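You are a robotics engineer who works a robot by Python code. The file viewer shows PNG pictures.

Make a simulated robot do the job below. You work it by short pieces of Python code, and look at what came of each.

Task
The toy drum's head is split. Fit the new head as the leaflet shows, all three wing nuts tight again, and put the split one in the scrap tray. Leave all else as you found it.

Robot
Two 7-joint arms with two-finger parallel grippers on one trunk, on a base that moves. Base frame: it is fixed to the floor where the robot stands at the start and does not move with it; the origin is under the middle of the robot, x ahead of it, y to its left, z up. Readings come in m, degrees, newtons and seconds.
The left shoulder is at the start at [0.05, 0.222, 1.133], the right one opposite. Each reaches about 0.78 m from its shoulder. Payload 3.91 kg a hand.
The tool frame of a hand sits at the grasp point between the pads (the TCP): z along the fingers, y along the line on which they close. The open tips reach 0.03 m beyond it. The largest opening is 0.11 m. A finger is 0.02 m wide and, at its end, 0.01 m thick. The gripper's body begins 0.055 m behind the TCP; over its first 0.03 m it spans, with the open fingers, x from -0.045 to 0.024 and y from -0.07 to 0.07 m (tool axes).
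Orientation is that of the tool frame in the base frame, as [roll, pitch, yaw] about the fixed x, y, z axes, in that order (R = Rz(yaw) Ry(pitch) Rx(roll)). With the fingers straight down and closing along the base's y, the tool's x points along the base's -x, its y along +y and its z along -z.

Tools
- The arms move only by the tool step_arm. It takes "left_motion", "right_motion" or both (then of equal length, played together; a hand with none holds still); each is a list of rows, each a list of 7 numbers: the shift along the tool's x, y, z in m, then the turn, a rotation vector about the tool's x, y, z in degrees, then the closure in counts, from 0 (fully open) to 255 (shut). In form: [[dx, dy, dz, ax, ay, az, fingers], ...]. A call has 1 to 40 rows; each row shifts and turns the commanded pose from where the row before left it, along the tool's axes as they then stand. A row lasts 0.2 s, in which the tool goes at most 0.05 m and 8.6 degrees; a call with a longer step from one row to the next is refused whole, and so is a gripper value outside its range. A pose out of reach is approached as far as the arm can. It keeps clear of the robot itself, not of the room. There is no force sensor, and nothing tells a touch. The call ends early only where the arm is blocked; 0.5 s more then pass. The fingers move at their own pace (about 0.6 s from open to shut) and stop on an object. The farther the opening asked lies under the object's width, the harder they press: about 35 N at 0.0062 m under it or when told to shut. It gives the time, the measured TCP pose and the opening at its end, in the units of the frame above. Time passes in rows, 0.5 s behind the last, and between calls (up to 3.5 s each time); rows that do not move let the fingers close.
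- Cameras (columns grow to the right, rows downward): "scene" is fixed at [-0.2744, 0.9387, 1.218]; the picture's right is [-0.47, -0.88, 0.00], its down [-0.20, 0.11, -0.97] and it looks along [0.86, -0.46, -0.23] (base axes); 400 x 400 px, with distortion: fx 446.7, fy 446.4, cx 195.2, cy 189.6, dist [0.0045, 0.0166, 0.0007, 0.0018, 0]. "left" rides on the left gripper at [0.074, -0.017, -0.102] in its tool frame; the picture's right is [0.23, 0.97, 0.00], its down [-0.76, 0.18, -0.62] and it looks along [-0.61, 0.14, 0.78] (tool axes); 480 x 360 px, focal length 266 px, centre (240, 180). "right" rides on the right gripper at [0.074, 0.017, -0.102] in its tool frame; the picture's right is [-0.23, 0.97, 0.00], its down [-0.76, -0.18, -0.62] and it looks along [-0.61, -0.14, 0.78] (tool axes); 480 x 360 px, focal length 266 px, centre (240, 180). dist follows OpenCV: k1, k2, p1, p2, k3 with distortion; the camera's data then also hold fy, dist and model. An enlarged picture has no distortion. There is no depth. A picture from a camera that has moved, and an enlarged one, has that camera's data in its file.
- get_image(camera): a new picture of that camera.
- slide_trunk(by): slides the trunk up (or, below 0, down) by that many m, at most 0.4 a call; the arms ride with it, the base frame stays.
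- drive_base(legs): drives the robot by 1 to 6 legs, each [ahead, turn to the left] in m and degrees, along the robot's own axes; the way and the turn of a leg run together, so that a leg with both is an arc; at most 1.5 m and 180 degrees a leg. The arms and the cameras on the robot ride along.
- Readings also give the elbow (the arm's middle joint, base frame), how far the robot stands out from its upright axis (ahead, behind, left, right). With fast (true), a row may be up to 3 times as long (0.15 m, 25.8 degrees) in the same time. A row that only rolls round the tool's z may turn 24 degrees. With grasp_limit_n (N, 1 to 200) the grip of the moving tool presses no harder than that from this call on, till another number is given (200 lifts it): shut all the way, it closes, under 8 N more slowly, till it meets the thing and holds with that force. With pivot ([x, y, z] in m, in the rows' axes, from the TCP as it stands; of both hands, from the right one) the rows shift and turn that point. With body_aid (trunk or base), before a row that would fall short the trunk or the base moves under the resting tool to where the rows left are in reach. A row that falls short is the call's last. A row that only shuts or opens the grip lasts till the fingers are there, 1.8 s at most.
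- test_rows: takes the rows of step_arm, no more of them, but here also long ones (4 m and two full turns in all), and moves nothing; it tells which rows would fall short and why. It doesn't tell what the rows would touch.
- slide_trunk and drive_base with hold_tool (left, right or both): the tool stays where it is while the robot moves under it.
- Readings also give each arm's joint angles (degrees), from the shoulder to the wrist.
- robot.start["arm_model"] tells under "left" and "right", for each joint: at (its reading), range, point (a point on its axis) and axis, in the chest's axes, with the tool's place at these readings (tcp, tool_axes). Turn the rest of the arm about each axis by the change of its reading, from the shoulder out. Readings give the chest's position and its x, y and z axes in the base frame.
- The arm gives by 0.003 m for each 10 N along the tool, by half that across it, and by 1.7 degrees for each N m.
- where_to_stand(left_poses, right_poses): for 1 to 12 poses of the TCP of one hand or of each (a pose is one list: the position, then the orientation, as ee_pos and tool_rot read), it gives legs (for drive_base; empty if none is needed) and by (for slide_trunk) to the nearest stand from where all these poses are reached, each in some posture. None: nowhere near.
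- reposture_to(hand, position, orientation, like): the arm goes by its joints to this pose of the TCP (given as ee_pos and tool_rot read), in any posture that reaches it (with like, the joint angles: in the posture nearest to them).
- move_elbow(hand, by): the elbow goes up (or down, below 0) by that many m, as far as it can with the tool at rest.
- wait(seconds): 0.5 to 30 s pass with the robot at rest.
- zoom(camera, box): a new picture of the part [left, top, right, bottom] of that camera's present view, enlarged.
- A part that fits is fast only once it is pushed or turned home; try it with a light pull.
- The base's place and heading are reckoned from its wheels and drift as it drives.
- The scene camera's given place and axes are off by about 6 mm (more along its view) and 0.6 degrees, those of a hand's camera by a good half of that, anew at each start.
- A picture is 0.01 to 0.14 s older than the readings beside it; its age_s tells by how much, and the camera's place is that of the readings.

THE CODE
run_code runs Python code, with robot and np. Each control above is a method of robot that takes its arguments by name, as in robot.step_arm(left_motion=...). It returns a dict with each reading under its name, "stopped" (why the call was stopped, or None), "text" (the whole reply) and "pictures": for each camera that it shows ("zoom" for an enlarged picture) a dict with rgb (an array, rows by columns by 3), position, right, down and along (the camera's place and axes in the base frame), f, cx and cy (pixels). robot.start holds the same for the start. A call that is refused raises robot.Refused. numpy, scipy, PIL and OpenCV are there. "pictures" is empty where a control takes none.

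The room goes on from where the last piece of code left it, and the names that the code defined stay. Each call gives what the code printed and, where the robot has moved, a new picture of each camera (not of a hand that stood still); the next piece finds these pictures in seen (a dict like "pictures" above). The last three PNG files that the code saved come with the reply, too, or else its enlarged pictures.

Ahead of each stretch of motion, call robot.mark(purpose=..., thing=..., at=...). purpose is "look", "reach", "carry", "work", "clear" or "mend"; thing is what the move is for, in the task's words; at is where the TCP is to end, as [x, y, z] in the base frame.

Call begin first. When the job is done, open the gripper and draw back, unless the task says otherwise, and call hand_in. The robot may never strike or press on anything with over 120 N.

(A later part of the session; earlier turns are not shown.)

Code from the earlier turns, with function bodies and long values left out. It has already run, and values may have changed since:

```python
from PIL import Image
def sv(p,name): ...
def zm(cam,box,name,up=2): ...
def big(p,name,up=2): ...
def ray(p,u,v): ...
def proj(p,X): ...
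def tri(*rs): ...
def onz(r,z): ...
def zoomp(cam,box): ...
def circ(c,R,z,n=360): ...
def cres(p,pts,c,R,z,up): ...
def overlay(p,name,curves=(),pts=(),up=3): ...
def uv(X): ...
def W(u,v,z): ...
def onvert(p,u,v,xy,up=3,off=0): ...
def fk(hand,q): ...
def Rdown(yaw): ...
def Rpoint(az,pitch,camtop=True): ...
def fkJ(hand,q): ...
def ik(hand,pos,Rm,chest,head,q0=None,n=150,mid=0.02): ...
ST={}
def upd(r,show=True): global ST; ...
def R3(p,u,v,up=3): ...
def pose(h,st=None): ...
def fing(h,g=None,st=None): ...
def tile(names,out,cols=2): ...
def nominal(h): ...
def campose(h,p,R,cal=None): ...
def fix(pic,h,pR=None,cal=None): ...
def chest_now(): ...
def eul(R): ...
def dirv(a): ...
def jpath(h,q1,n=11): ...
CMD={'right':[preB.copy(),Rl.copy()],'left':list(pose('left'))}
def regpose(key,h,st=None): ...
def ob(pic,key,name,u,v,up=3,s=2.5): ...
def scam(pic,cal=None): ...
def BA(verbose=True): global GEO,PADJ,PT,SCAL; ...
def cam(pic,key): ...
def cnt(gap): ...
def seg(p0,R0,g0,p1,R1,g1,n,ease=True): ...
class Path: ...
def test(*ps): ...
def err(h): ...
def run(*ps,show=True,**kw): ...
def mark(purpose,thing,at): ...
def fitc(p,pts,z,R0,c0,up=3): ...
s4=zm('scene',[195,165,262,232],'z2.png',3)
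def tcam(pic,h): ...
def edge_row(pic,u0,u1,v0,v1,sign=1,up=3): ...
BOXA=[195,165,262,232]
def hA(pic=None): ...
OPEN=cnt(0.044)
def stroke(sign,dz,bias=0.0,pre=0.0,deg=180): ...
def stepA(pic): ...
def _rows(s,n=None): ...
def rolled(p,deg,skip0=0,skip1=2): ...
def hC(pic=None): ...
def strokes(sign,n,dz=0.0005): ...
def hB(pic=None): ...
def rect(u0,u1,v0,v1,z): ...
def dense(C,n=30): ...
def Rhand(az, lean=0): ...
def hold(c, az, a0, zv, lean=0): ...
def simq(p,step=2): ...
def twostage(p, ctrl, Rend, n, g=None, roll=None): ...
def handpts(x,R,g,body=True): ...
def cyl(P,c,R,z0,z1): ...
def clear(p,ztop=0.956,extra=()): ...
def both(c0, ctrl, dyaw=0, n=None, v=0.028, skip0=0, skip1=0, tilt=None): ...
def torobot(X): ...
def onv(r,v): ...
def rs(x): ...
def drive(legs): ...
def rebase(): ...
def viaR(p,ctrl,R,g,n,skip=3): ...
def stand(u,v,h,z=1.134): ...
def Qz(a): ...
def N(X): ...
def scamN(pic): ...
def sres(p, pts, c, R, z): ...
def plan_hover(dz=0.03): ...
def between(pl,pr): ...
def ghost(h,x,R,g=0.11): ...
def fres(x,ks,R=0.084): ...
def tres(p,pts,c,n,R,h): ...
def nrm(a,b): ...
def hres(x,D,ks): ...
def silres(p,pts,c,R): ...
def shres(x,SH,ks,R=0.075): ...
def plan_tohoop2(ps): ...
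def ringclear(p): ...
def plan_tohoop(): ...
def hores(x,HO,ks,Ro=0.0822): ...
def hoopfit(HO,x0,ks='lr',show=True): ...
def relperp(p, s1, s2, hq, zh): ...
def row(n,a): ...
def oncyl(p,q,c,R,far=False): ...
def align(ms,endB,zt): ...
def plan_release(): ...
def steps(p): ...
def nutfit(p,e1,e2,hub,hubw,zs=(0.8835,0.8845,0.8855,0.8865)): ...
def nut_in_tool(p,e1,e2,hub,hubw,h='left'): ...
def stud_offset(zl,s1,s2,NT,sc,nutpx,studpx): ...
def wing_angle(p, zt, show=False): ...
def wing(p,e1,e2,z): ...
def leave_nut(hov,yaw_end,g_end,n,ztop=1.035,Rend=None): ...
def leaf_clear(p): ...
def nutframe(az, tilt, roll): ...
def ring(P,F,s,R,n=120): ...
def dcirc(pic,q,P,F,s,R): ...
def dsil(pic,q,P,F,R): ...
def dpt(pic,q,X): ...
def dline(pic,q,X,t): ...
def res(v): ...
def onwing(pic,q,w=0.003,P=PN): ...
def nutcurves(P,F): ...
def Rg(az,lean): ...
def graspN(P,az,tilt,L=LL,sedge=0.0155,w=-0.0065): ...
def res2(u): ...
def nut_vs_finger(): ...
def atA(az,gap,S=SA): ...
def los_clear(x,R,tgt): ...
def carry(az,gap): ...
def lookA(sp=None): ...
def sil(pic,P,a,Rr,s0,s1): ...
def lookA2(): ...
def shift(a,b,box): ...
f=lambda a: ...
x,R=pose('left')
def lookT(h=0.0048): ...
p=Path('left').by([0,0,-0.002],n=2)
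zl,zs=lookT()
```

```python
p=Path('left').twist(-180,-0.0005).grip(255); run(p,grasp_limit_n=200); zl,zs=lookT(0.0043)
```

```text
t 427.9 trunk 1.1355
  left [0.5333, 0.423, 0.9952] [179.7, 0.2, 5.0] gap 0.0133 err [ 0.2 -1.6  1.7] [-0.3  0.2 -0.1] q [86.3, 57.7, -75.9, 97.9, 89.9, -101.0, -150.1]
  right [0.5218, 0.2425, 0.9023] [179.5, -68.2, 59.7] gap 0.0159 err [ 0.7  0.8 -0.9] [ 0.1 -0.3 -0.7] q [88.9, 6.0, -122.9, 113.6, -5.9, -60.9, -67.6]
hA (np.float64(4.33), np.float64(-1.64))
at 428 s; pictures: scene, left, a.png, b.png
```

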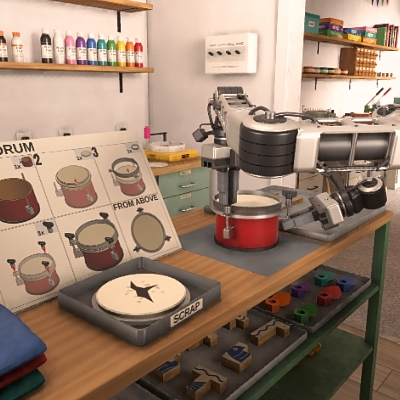

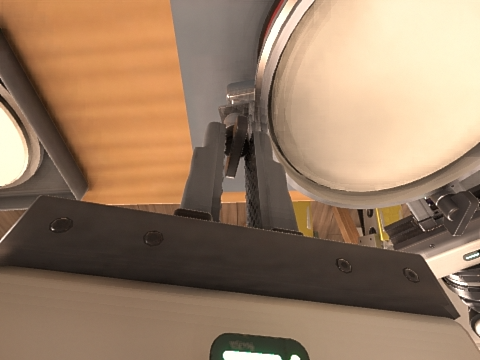

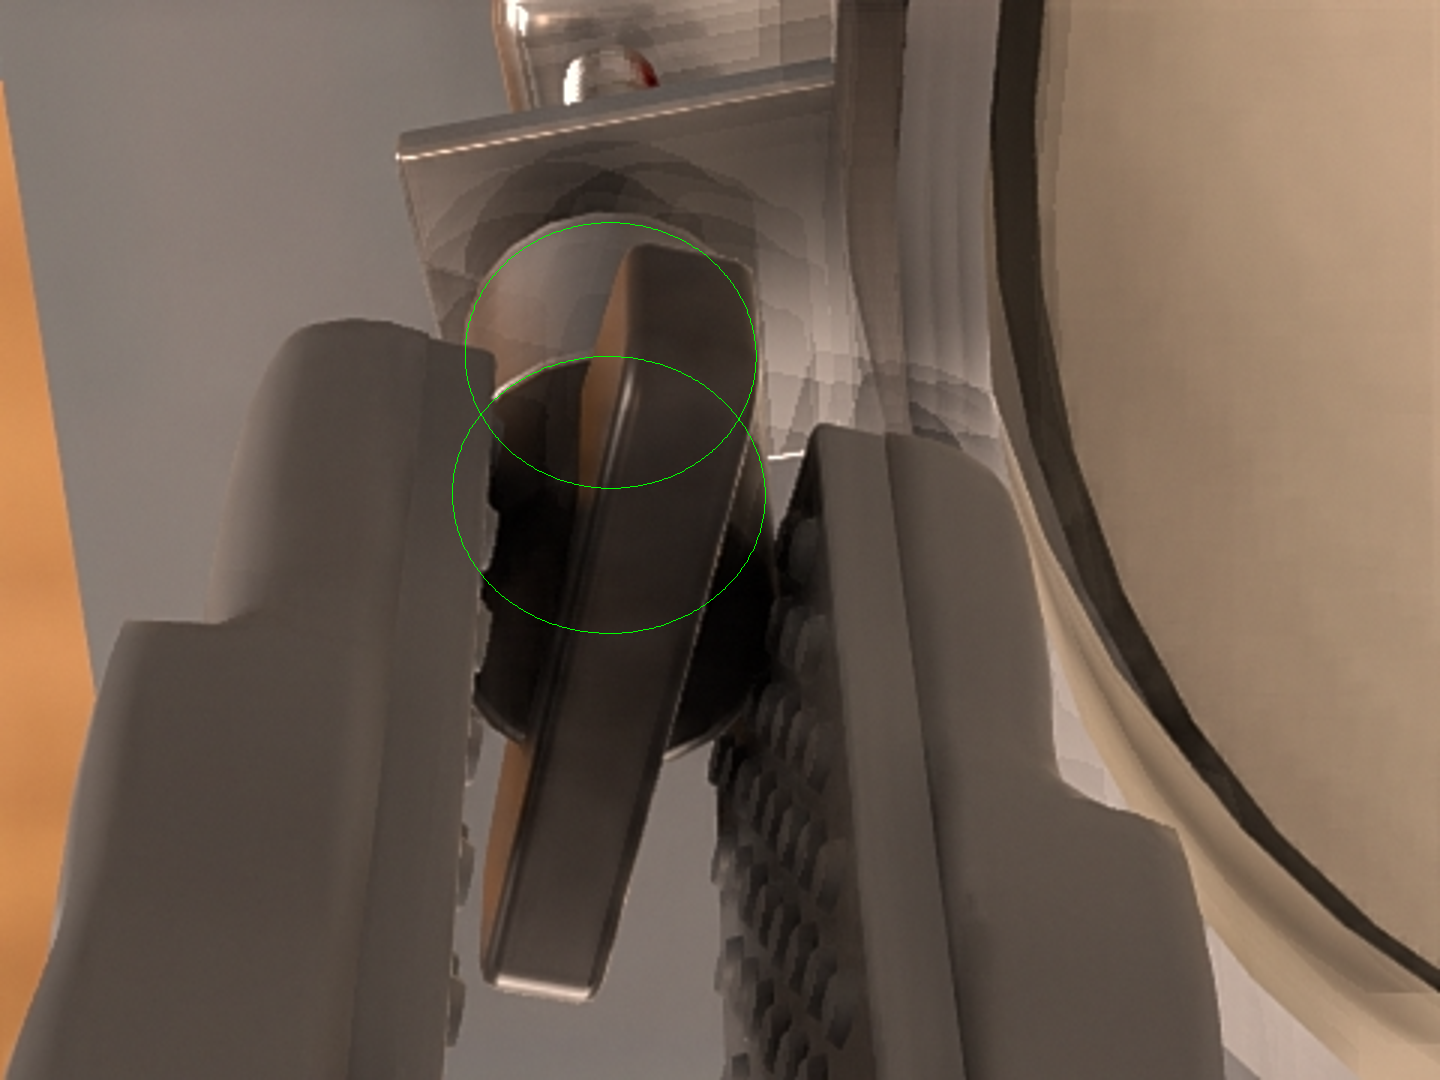

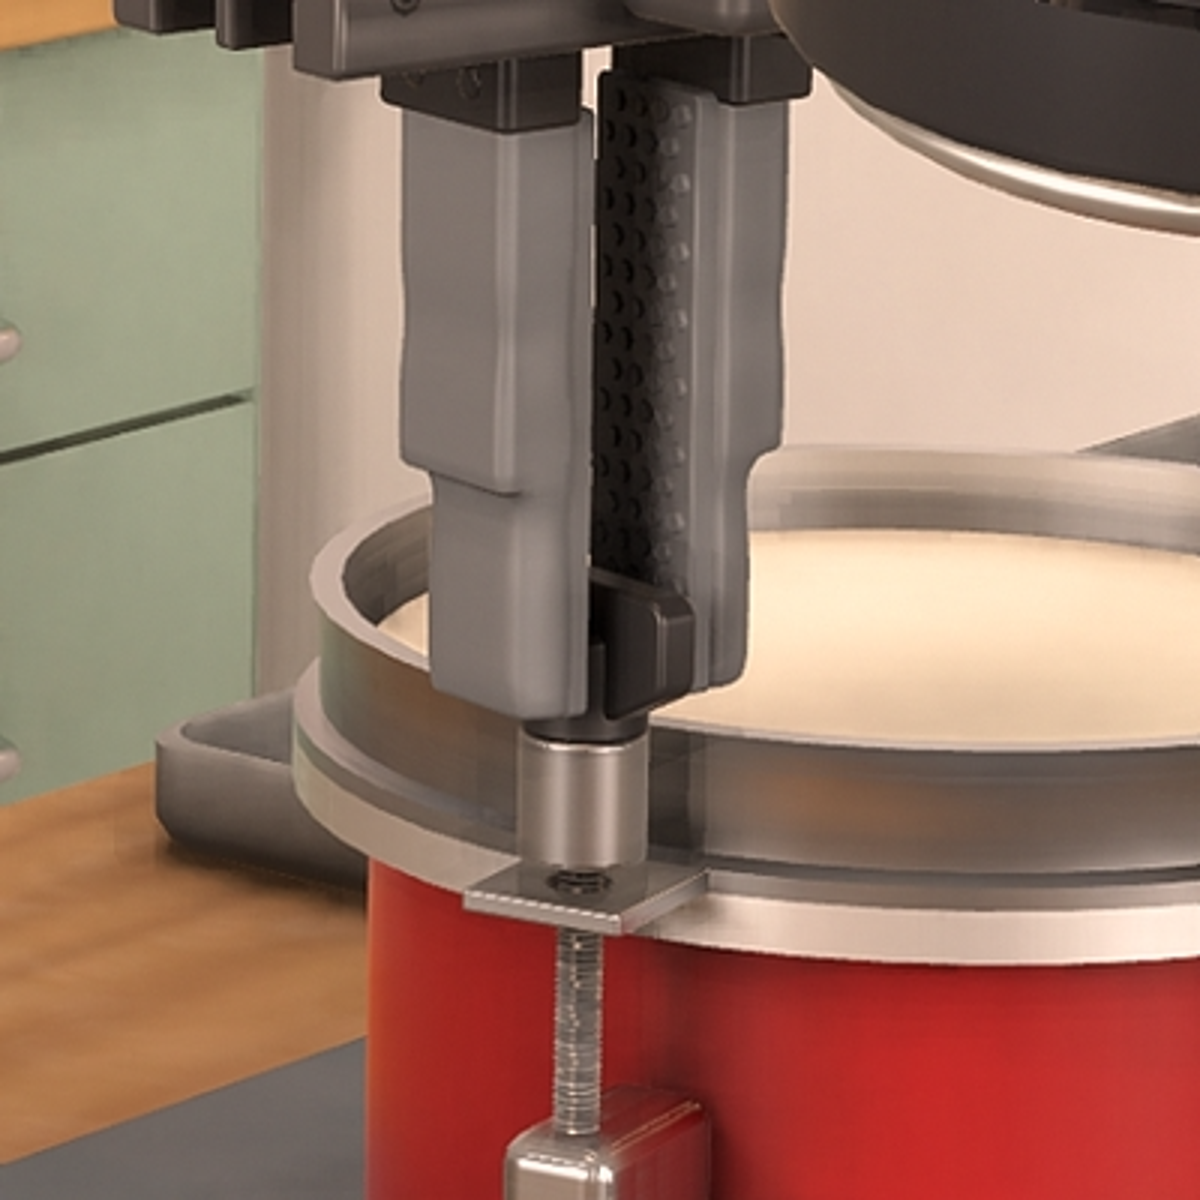

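```python
p=Path('left').grip(OPEN).by([0,0,0.0025],n=1).twist(180).grip(255).twist(-180,-0.0005).grip(255); run(p,show=False); print('hA',hA(),'gap',ST['left_finger_gap'],*err('left'))
for i in range(5):
    strokes(-1,1); h=hA()[0]; print('hA',h)
    if h<0.9 or ST['left_finger_gap']>0.015: break
zl,zs=lookT(h/1000)
```

```text
hA (np.float64(3.72), np.float64(1.17)) gap 0.0132 [ 0.3 -1.3 -0.7] [-0.5  0.1 -0.3]
gap 0.0132 err [ 0.3 -1.5 -0.1] [-0.2 -0.  -0.5] q7 -150.4 t 438.1
hA 3.23
gap 0.0132 err [-0.7 -2.2  0.6] [-0.3 -0.1 -0.4] q7 -150.4 t 443.0
hA 2.83
gap 0.0132 err [-1.6 -1.2 -1.3] [-0.4 -0.1 -0.4] q7 -150.4 t 448.0
hA 2.2
gap 0.0132 err [-1.5 -1.2 -1.2] [-0.4  0.2 -0.2] q7 -150.2 t 452.9
hA 1.75
gap 0.0139 err [-1.4 -1.1 -1.7] [-0.1  0.1 -0.5] q7 -150.4 t 457.8
hA 1.28
hA (np.float64(1.28), np.float64(-1.45))
at 458 s; pictures: scene, a.png, b.png
```

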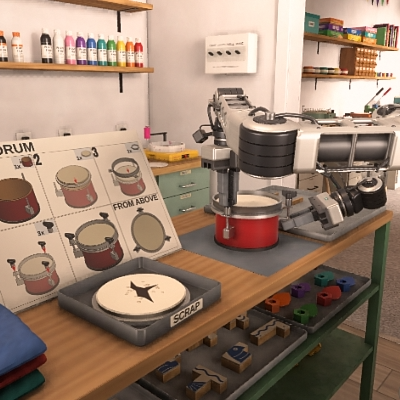

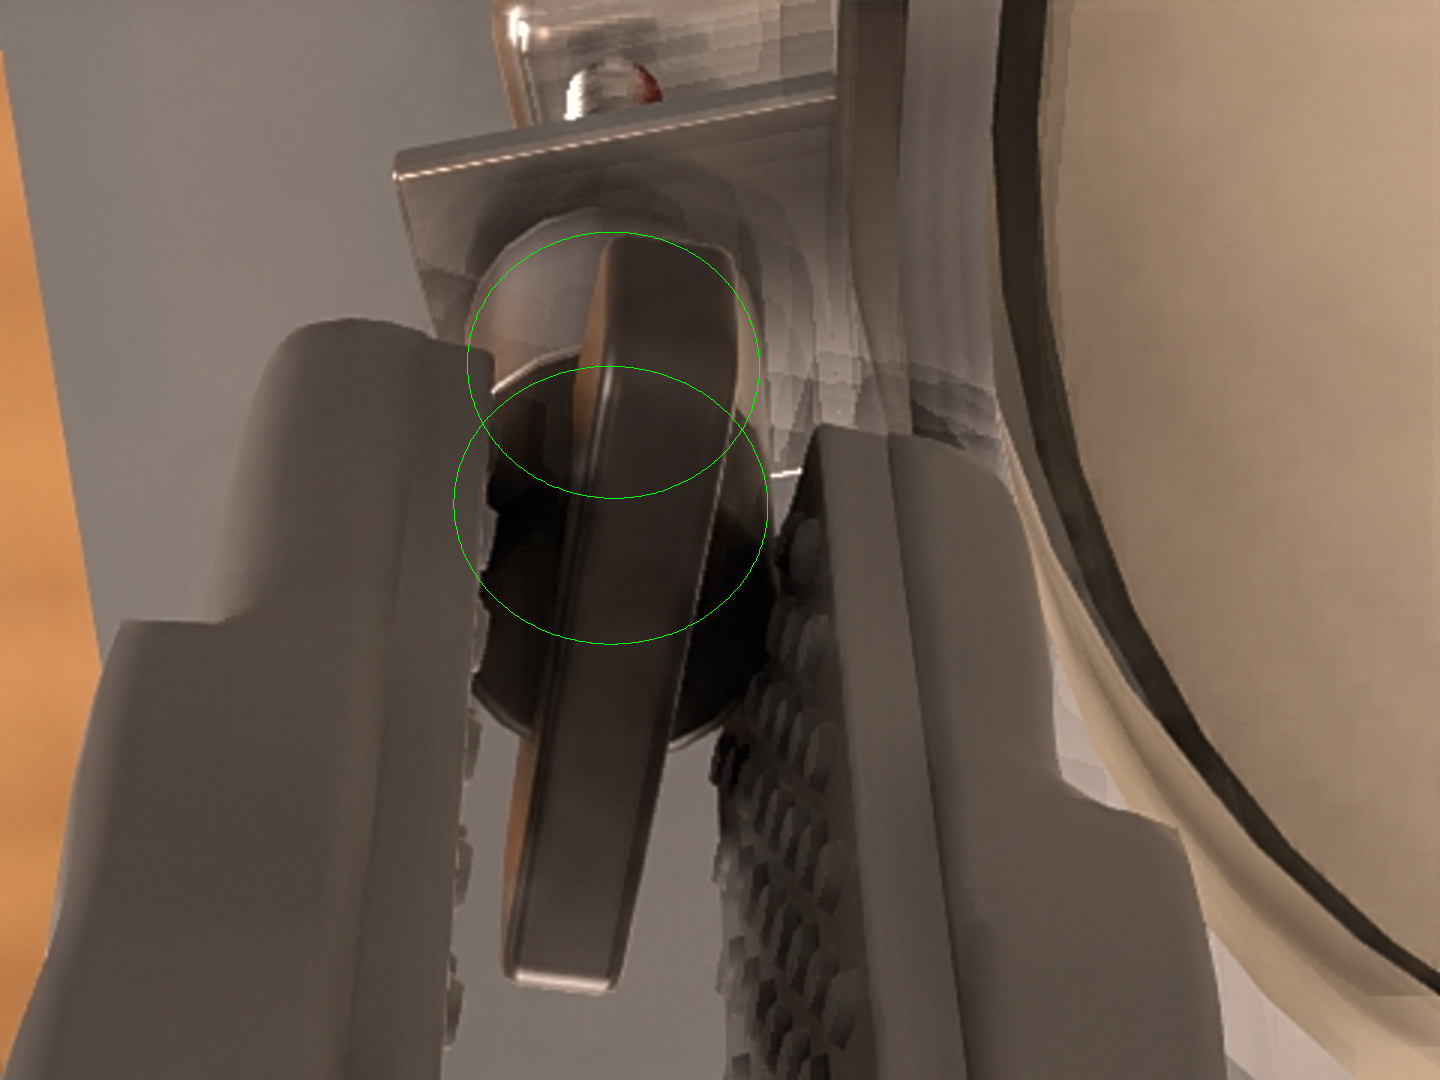

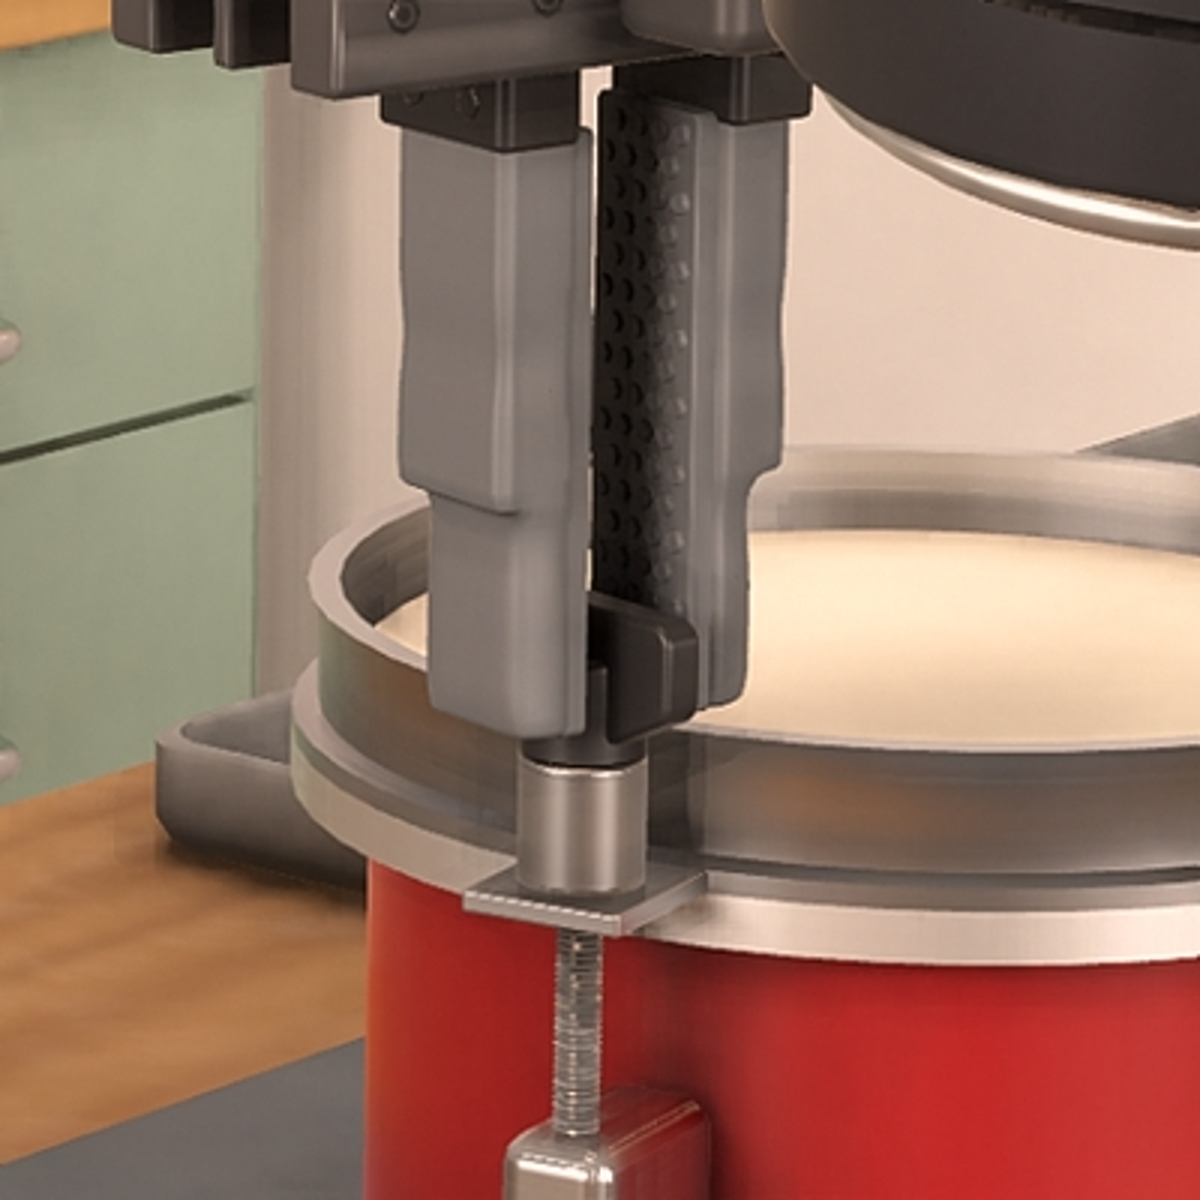

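```python
print(wing(zl,(670,385),(565,980),0.9759))
strokes(-1,1); zl,zs=lookT(0.0008)
```

```text
wing world 9.1 hand 4.6 lag 4.5 len 0.0315
9.078207044406723
gap 0.0137 err [ 0.4 -2.  -0.5] [-0.4 -0.  -0.1] q7 -150.3 t 462.7
hA (np.float64(0.71), np.float64(-1.47))
at 463 s; pictures: scene, a.png, b.png
```

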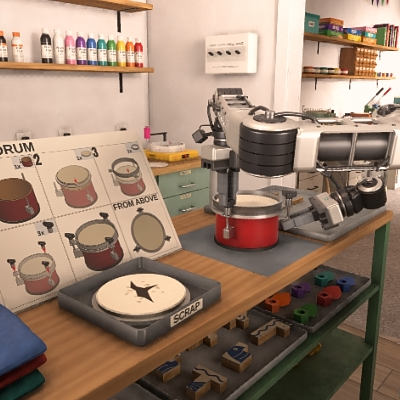

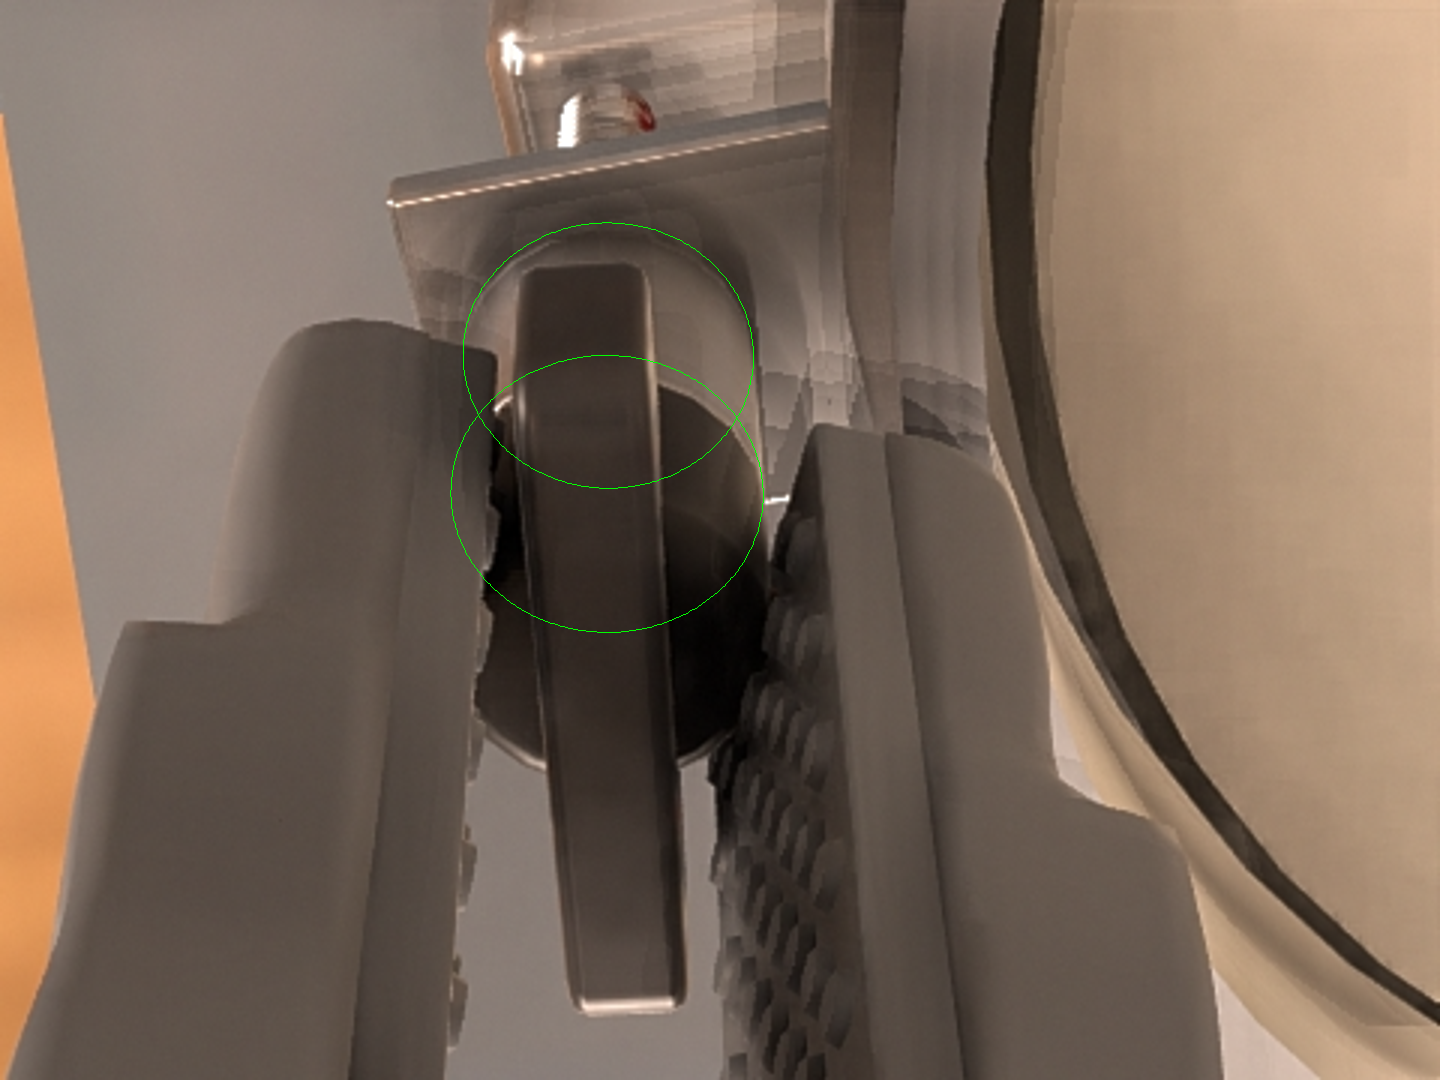

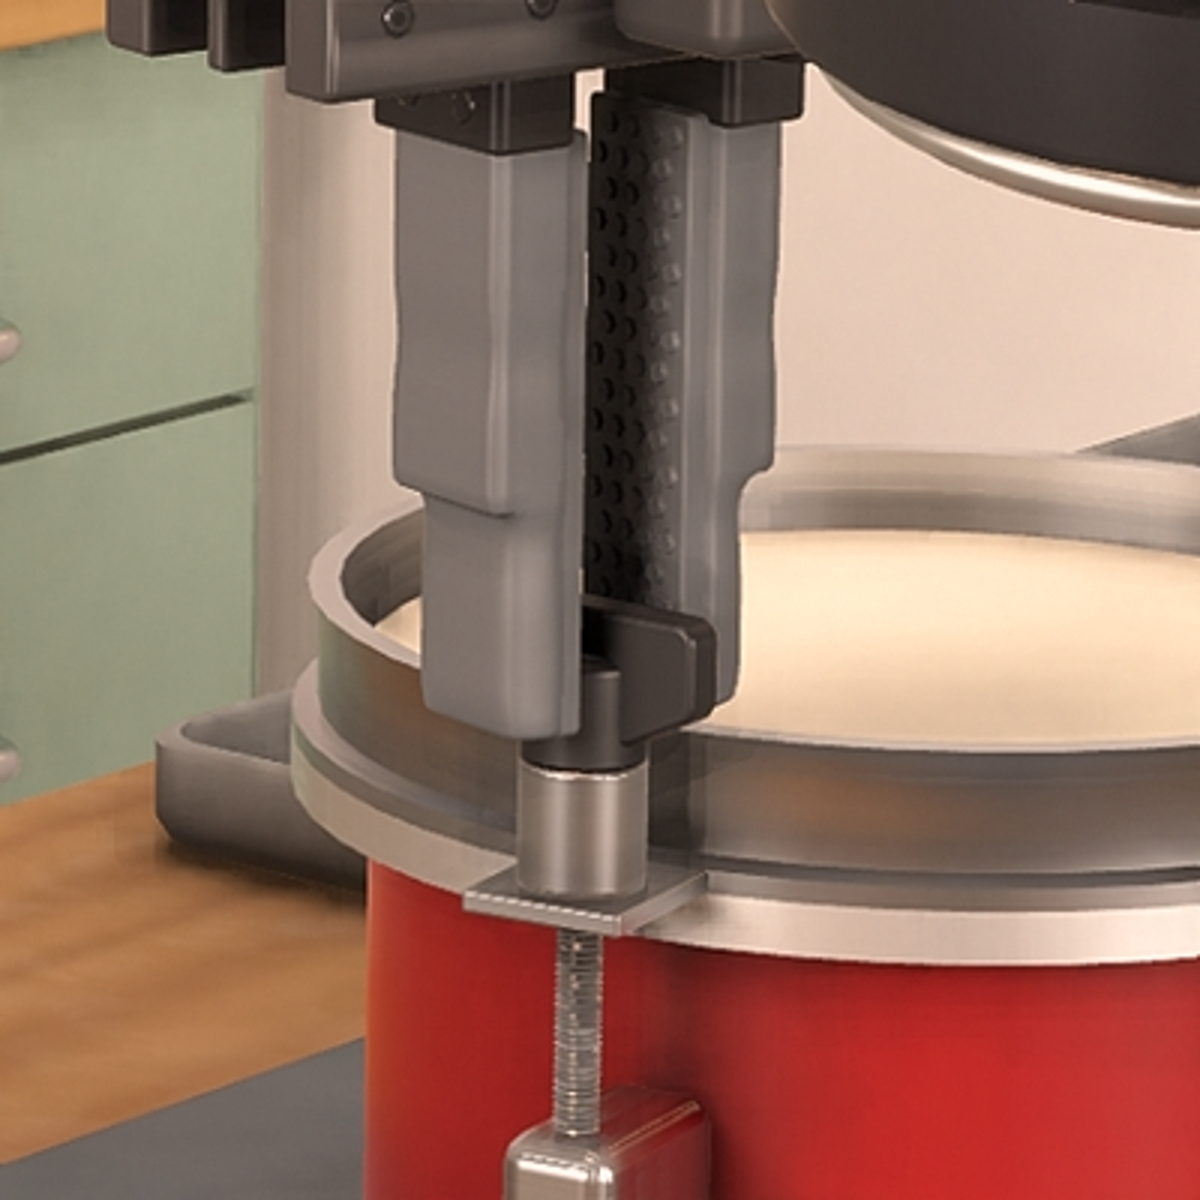

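```python
print(wing(zl,(588,400),(630,1005),0.9753))
def walk(n,o,d=0):
    if isinstance(o,dict) and 'rgb' in o: yield n,o
    elif isinstance(o,dict) and d<3:
        for k,v_ in list(o.items()): yield from walk(f'{n}[{k!r}]',v_,d+1)
    elif isinstance(o,(list,tuple)) and d<3 and len(o)<50:
        for i,v_ in enumerate(o): yield from walk(f'{n}[{i}]',v_,d+1)
for n,o in list(globals().items()):
    if n.startswith('__'): continue
    for nm,pc in walk(n,o):
        if pc['rgb'].shape[0]==400: print(nm,round(pc['f']),round(pc['cx'],1),round(pc['cy'],1))
import os; print(sorted([(round(os.path.getmtime(f))%100000,f) for f in os.listdir('.') if f.endswith('.png')]))
```

```text
wing world 21.3 hand 5.0 lag 16.3 len 0.0324
21.276423897321152
seen['scene'] 447 195.2 189.6
P0['scene'] 447 195.2 189.6
S 447 195.2 189.6
pz 1787 -38.8 78.4
ph 2668 -338.5 69.3
pt 2664 1.4 116.8
sc 447 195.2 189.6
P1['scene'] 447 195.2 189.6
s3 1787 -298.1 98.4
OBS[3][0] 1787 -38.8 78.4
OBS[6][0] 1787 -38.8 78.4
OBS[9][0] 1787 -38.8 78.4
OBS[12][0] 2668 -338.5 69.3
OBS[16][0] 2668 -338.5 69.3
OBS[18][0] 2664 1.4 116.8
OBS[21][0] 2664 1.4 116.8
OBS[23][0] 447 195.2 189.6
OBS[26][0] 1787 -298.1 98.4
OBS[32][0] 2668 -338.5 69.3
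OBS[42][0] 2664 1.4 116.8
OBS[44][0] 2664 1.4 116.8
OBS[48][0] 2664 1.4 116.8
FOBS[0][0] 1787 -298.1 98.4
FOBS[1][0] 1787 -298.1 98.4
pzc 1787 -38.8 78.4
ptc 2664 1.4 116.8
phc 2668 -338.5 69.3
s4 2664 1.4 146.8
s4c 2664 1.4 146.8
s5 2664 1.4 146.8
pic 2664 1.4 146.8
s6 2664 1.4 146.8
s6c 2664 1.4 146.8
top['s'][0] 2237 -199.0 147.8
s7 2668 180.4 -211.5
s8 2664 1.4 176.6
s9 2668 -356.5 146.9
s10 2664 1.4 176.6
s11 2668 -356.5 146.9
s12 1375 -183.0 214.2
psc 992 322.6 -55.9
Sc 447 195.2 189.6
s3c 1787 -298.1 98.4
s13 2668 -356.5 146.9
s14 1624 1.1 107.6
s15 1624 1.1 107.6
s16 1624 1.1 107.6
s17 1490 -248.2 132.1
s18 2234 -547.2 123.0
s21 1624 1.1 107.6
s21c 1624 1.1 107.6
s23 1624 1.1 107.6
sh 1624 1.1 107.6
s26 992 322.6 -55.9
s27 992 322.6 -55.9
s28 992 322.6 -55.9
s29 992 322.6 -55.9
pzs 1624 1.1 107.6
zs 2664 1.4 146.8
zsN 2237 -199.0 147.8
bot['s'][0] 2237 -199.0 147.8
zs1 2709 -247.0 58.0
sa 1845 -40.4 109.4
sN 1624 1.1 107.6
sp 2668 210.3 -211.5
sA 2664 1.4 146.8
sC 2664 1.4 176.6
sBp 2668 -356.5 146.9
scn 447 195.2 189.6
zn 2668 7.5 -336.7
scz 2668 7.5 -336.7
zs_prev 2664 1.4 146.8
[(34319, 's.png'), (37222, 'z3.png'), (37264, 'z2.png'), (37310, 'z1.png'), (37380, 'scene_now.png'), (37381, 'left_now.png'), (37381, 'right_now.png'), (38082, 'l.png'), (38082, 'r.png'), (38149, 'zs.png'), (38289, 'za.png'), (38291, 'zb.png'), (38315, 'sa.png'), (38342, 'o14.png'), (38342, 'o15.png'), (38374, 'cmp.png'), (38376, 'leaf.png'), (38377, 'leaf2.png'), (38464, 'n.png'), (38488, 'hA.png'), (38489, 'hB.png'), (38489, 'hC.png'), (38490, 'held.png'), (38572, 'sA.png'), (38762, 'zc.png'), (38834, 'zf.png'), (38974, 's8.png'), (39267, 'sC.png'), (39310, 'z0.png'), (39317, 'sp.png'), (39380, 'zr.png'), (39404, 'sB0.png'), (39588, 'zl.png'), (39589, 'sB.png'), (39826, 'c.png'), (41035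, 'a.png'), (41036, 'b.png')]
at 463 s; pictures: none, as the robot has not moved
```

```python
def crop(pc,box=(400,560,760,1200),up=6):
    im=Image.fromarray(pc['rgb']).resize((400*up,400*up),Image.BICUBIC); k=up//3; return im.crop([b*k for b in box])
T=Image.new('RGB',(1440,1280)); T.paste(crop(s4),(0,0)); T.paste(crop(zs),(720,0)); T.save('a.png')
for n in ('s4','s5','s6','sA','zs'): print(n,hA(globals()[n]))
print('lug',shift(s4,zs,(490,1080,720,1135)),'tab',shift(s4,zs,(455,900,640,960)),'hoop',shift(s4,zs,(720,730,1100,980)),'ring',shift(s4,zs,(510,765,660,800)),'tray(static)',shift(s4,zs,(140,720,290,880)))
```

```text
s4 (np.float64(0.05), np.float64(-1.77))
s5 (np.float64(5.27), np.float64(-0.67))
s6 (np.float64(-0.63), np.float64(-0.69))
sA (np.float64(-0.35), np.float64(-1.07))
zs (np.float64(0.71), np.float64(-1.47))
lug (-5, -6, 0.94) tab (-11, -7, 0.93) hoop (-8, -6, 0.99) ring (-5, -5, 0.97) tray(static) (0, 0, 1.0)
at 463 s; pictures: a.png
```

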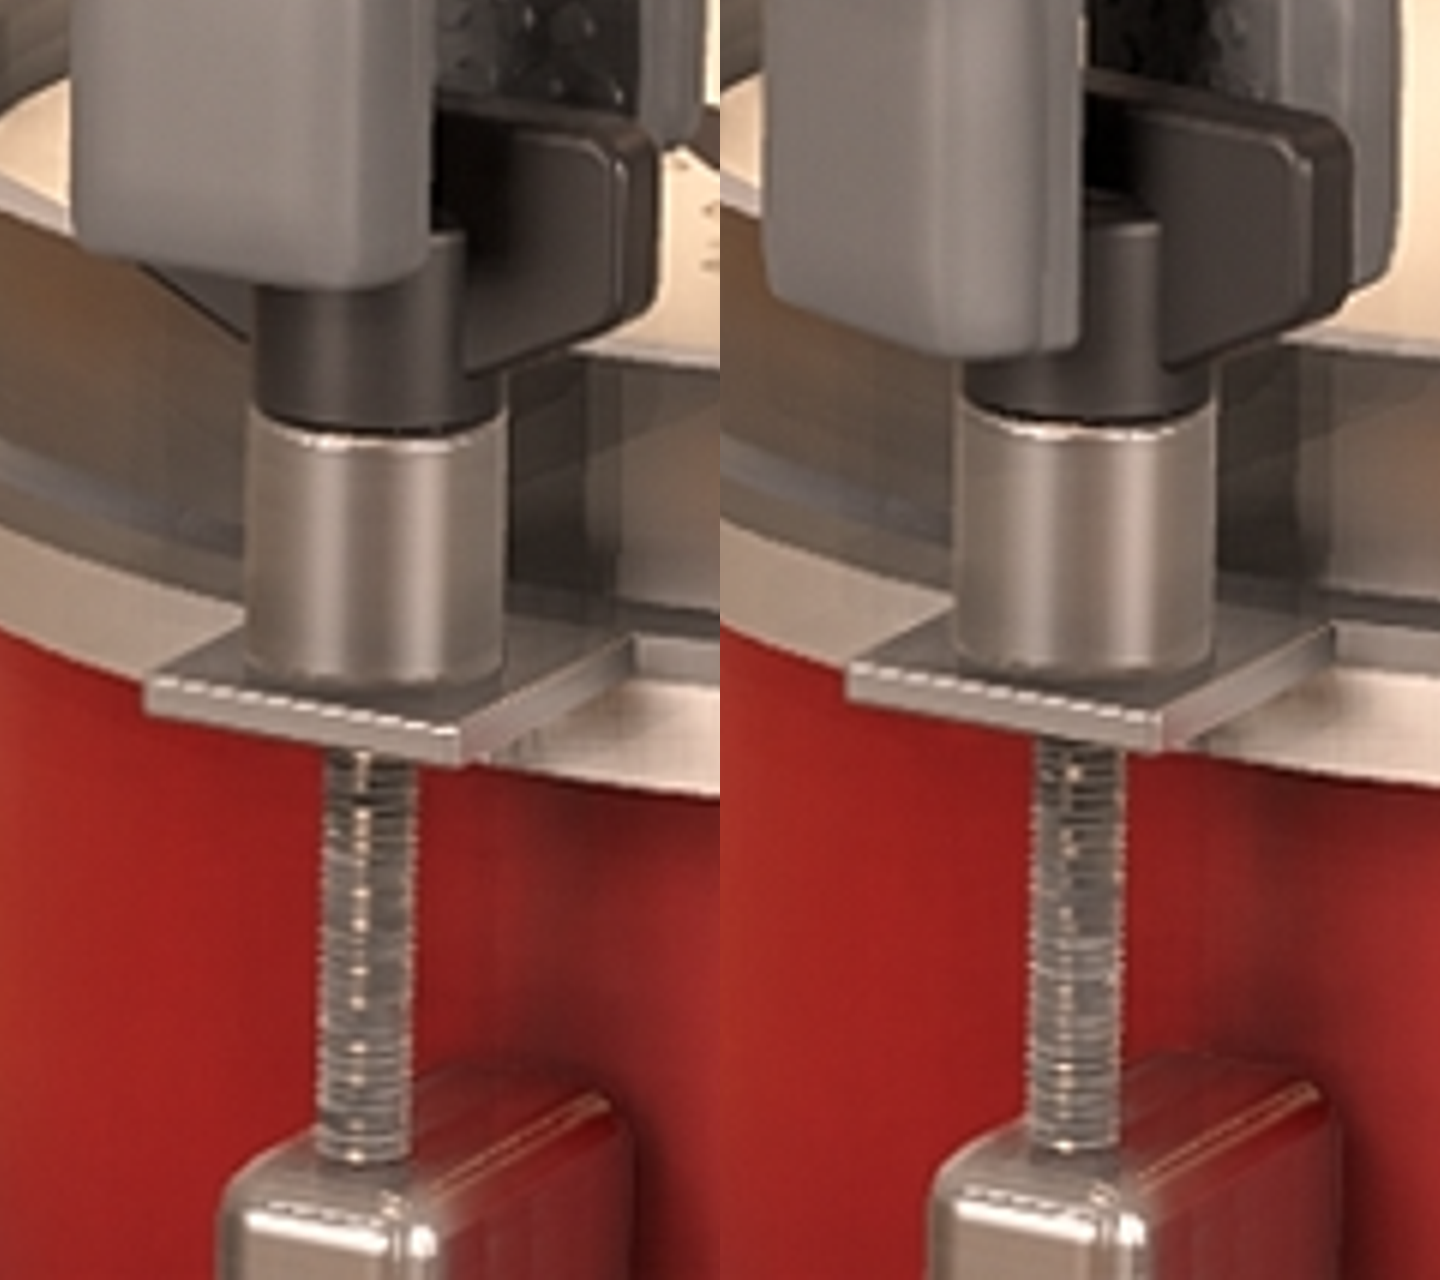

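```python
p=Path('left').twist(-15,0,step=5); run(p); zl,zs=lookT(0.0)
```

```text
t 463.7 trunk 1.1347
  left [0.5334, 0.4225, 0.9921] [179.4, -0.1, -9.6] gap 0.0134 err [ 0.3 -2.1 -0.4] [-0.6  0.   0.3] q [86.4, 57.7, -76.3, 97.7, 90.0, -100.6, -164.9]
  right [0.5218, 0.2427, 0.9023] [179.6, -68.2, 59.9] gap 0.0159 err [ 0.7  1.  -0.9] [ 0.1 -0.2 -0.4] q [89.0, 6.0, -122.9, 113.7, -5.8, -60.8, -67.6]
hA (np.float64(0.69), np.float64(-1.43))
at 464 s; pictures: scene, left, a.png, b.png
```

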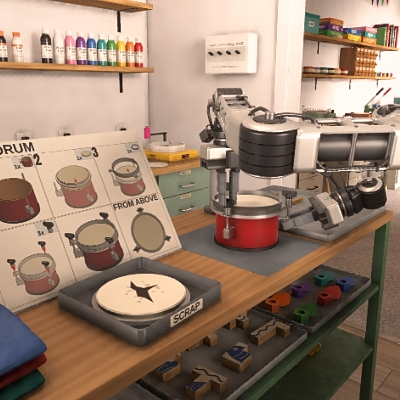

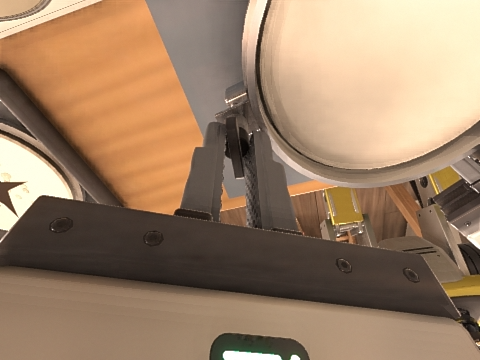

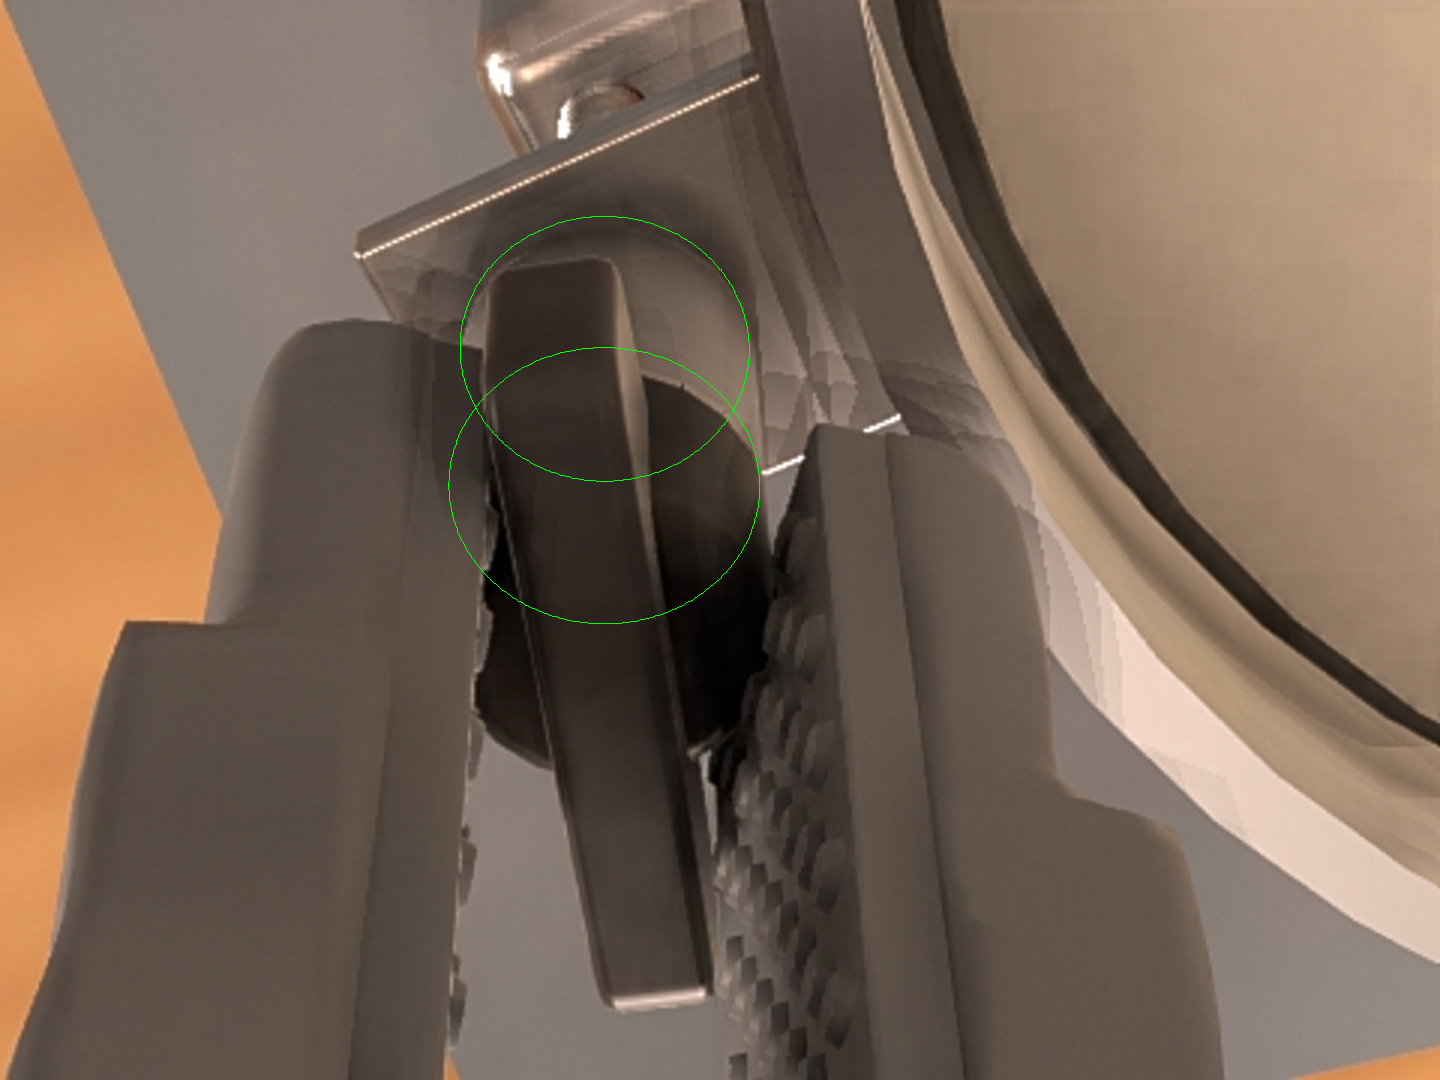

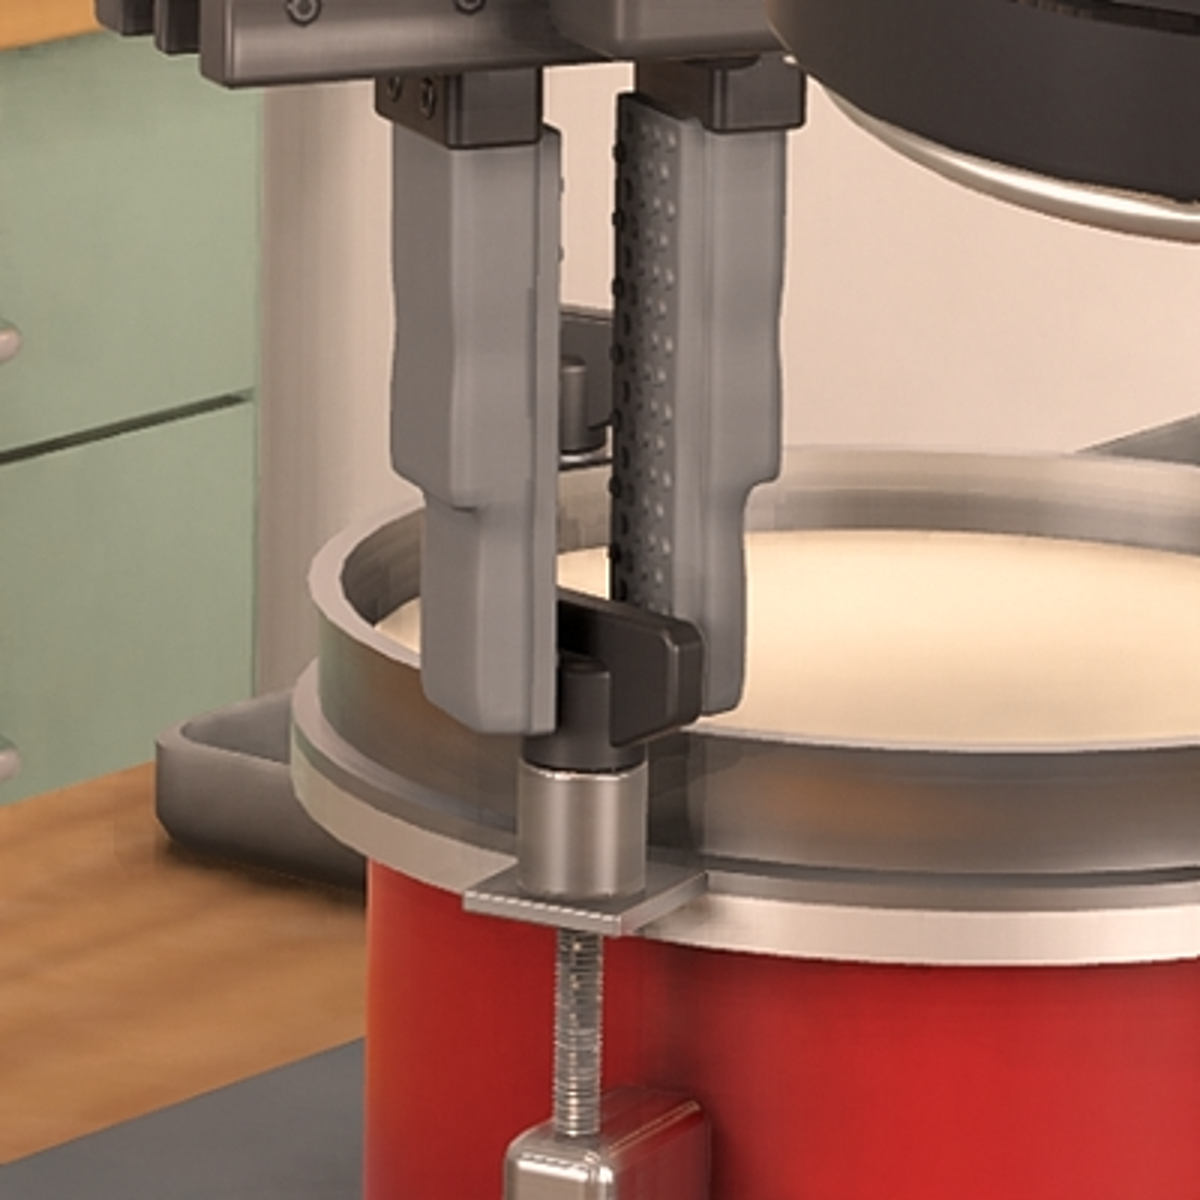

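```python
w=wing(zl,(548,395),(660,998),0.9746)
p=Path('left').grip(OPEN).twist(185).grip(255).twist(-18,0,step=6); run(p)
for i in range(5):
    if ST['left_finger_gap']>0.0152 or err('left')[1][2]>1.6: break
    run(Path('left').twist(-3.5,0,step=3.5),show=False); print('yaw',ST['left_tool_rot'][2],'gap',ST['left_finger_gap'],*err('left'))
zl,zs=lookT(0.0)
```

```text
wing world 12.2 hand -9.6 lag 21.8 len 0.0327
t 467.9 trunk 1.1316
  left [0.5333, 0.4228, 0.992] [-179.6, 0.2, 158.8] gap 0.015 err [ 0.2 -1.8 -0.5] [-0.4 -0.   1.7] q [87.9, 57.8, -77.8, 97.5, 90.7, -100.3, 3.3]
  right [0.5227, 0.2423, 0.9031] [179.5, -68.3, 59.7] gap 0.016 err [ 1.6  0.6 -0.1] [ 0.2 -0.3 -0.7] q [89.3, 5.9, -122.6, 114.1, -5.1, -61.3, -67.8]
hA (np.float64(0.68), np.float64(1.14))
at 468 s; pictures: scene, left, a.png, b.png
```

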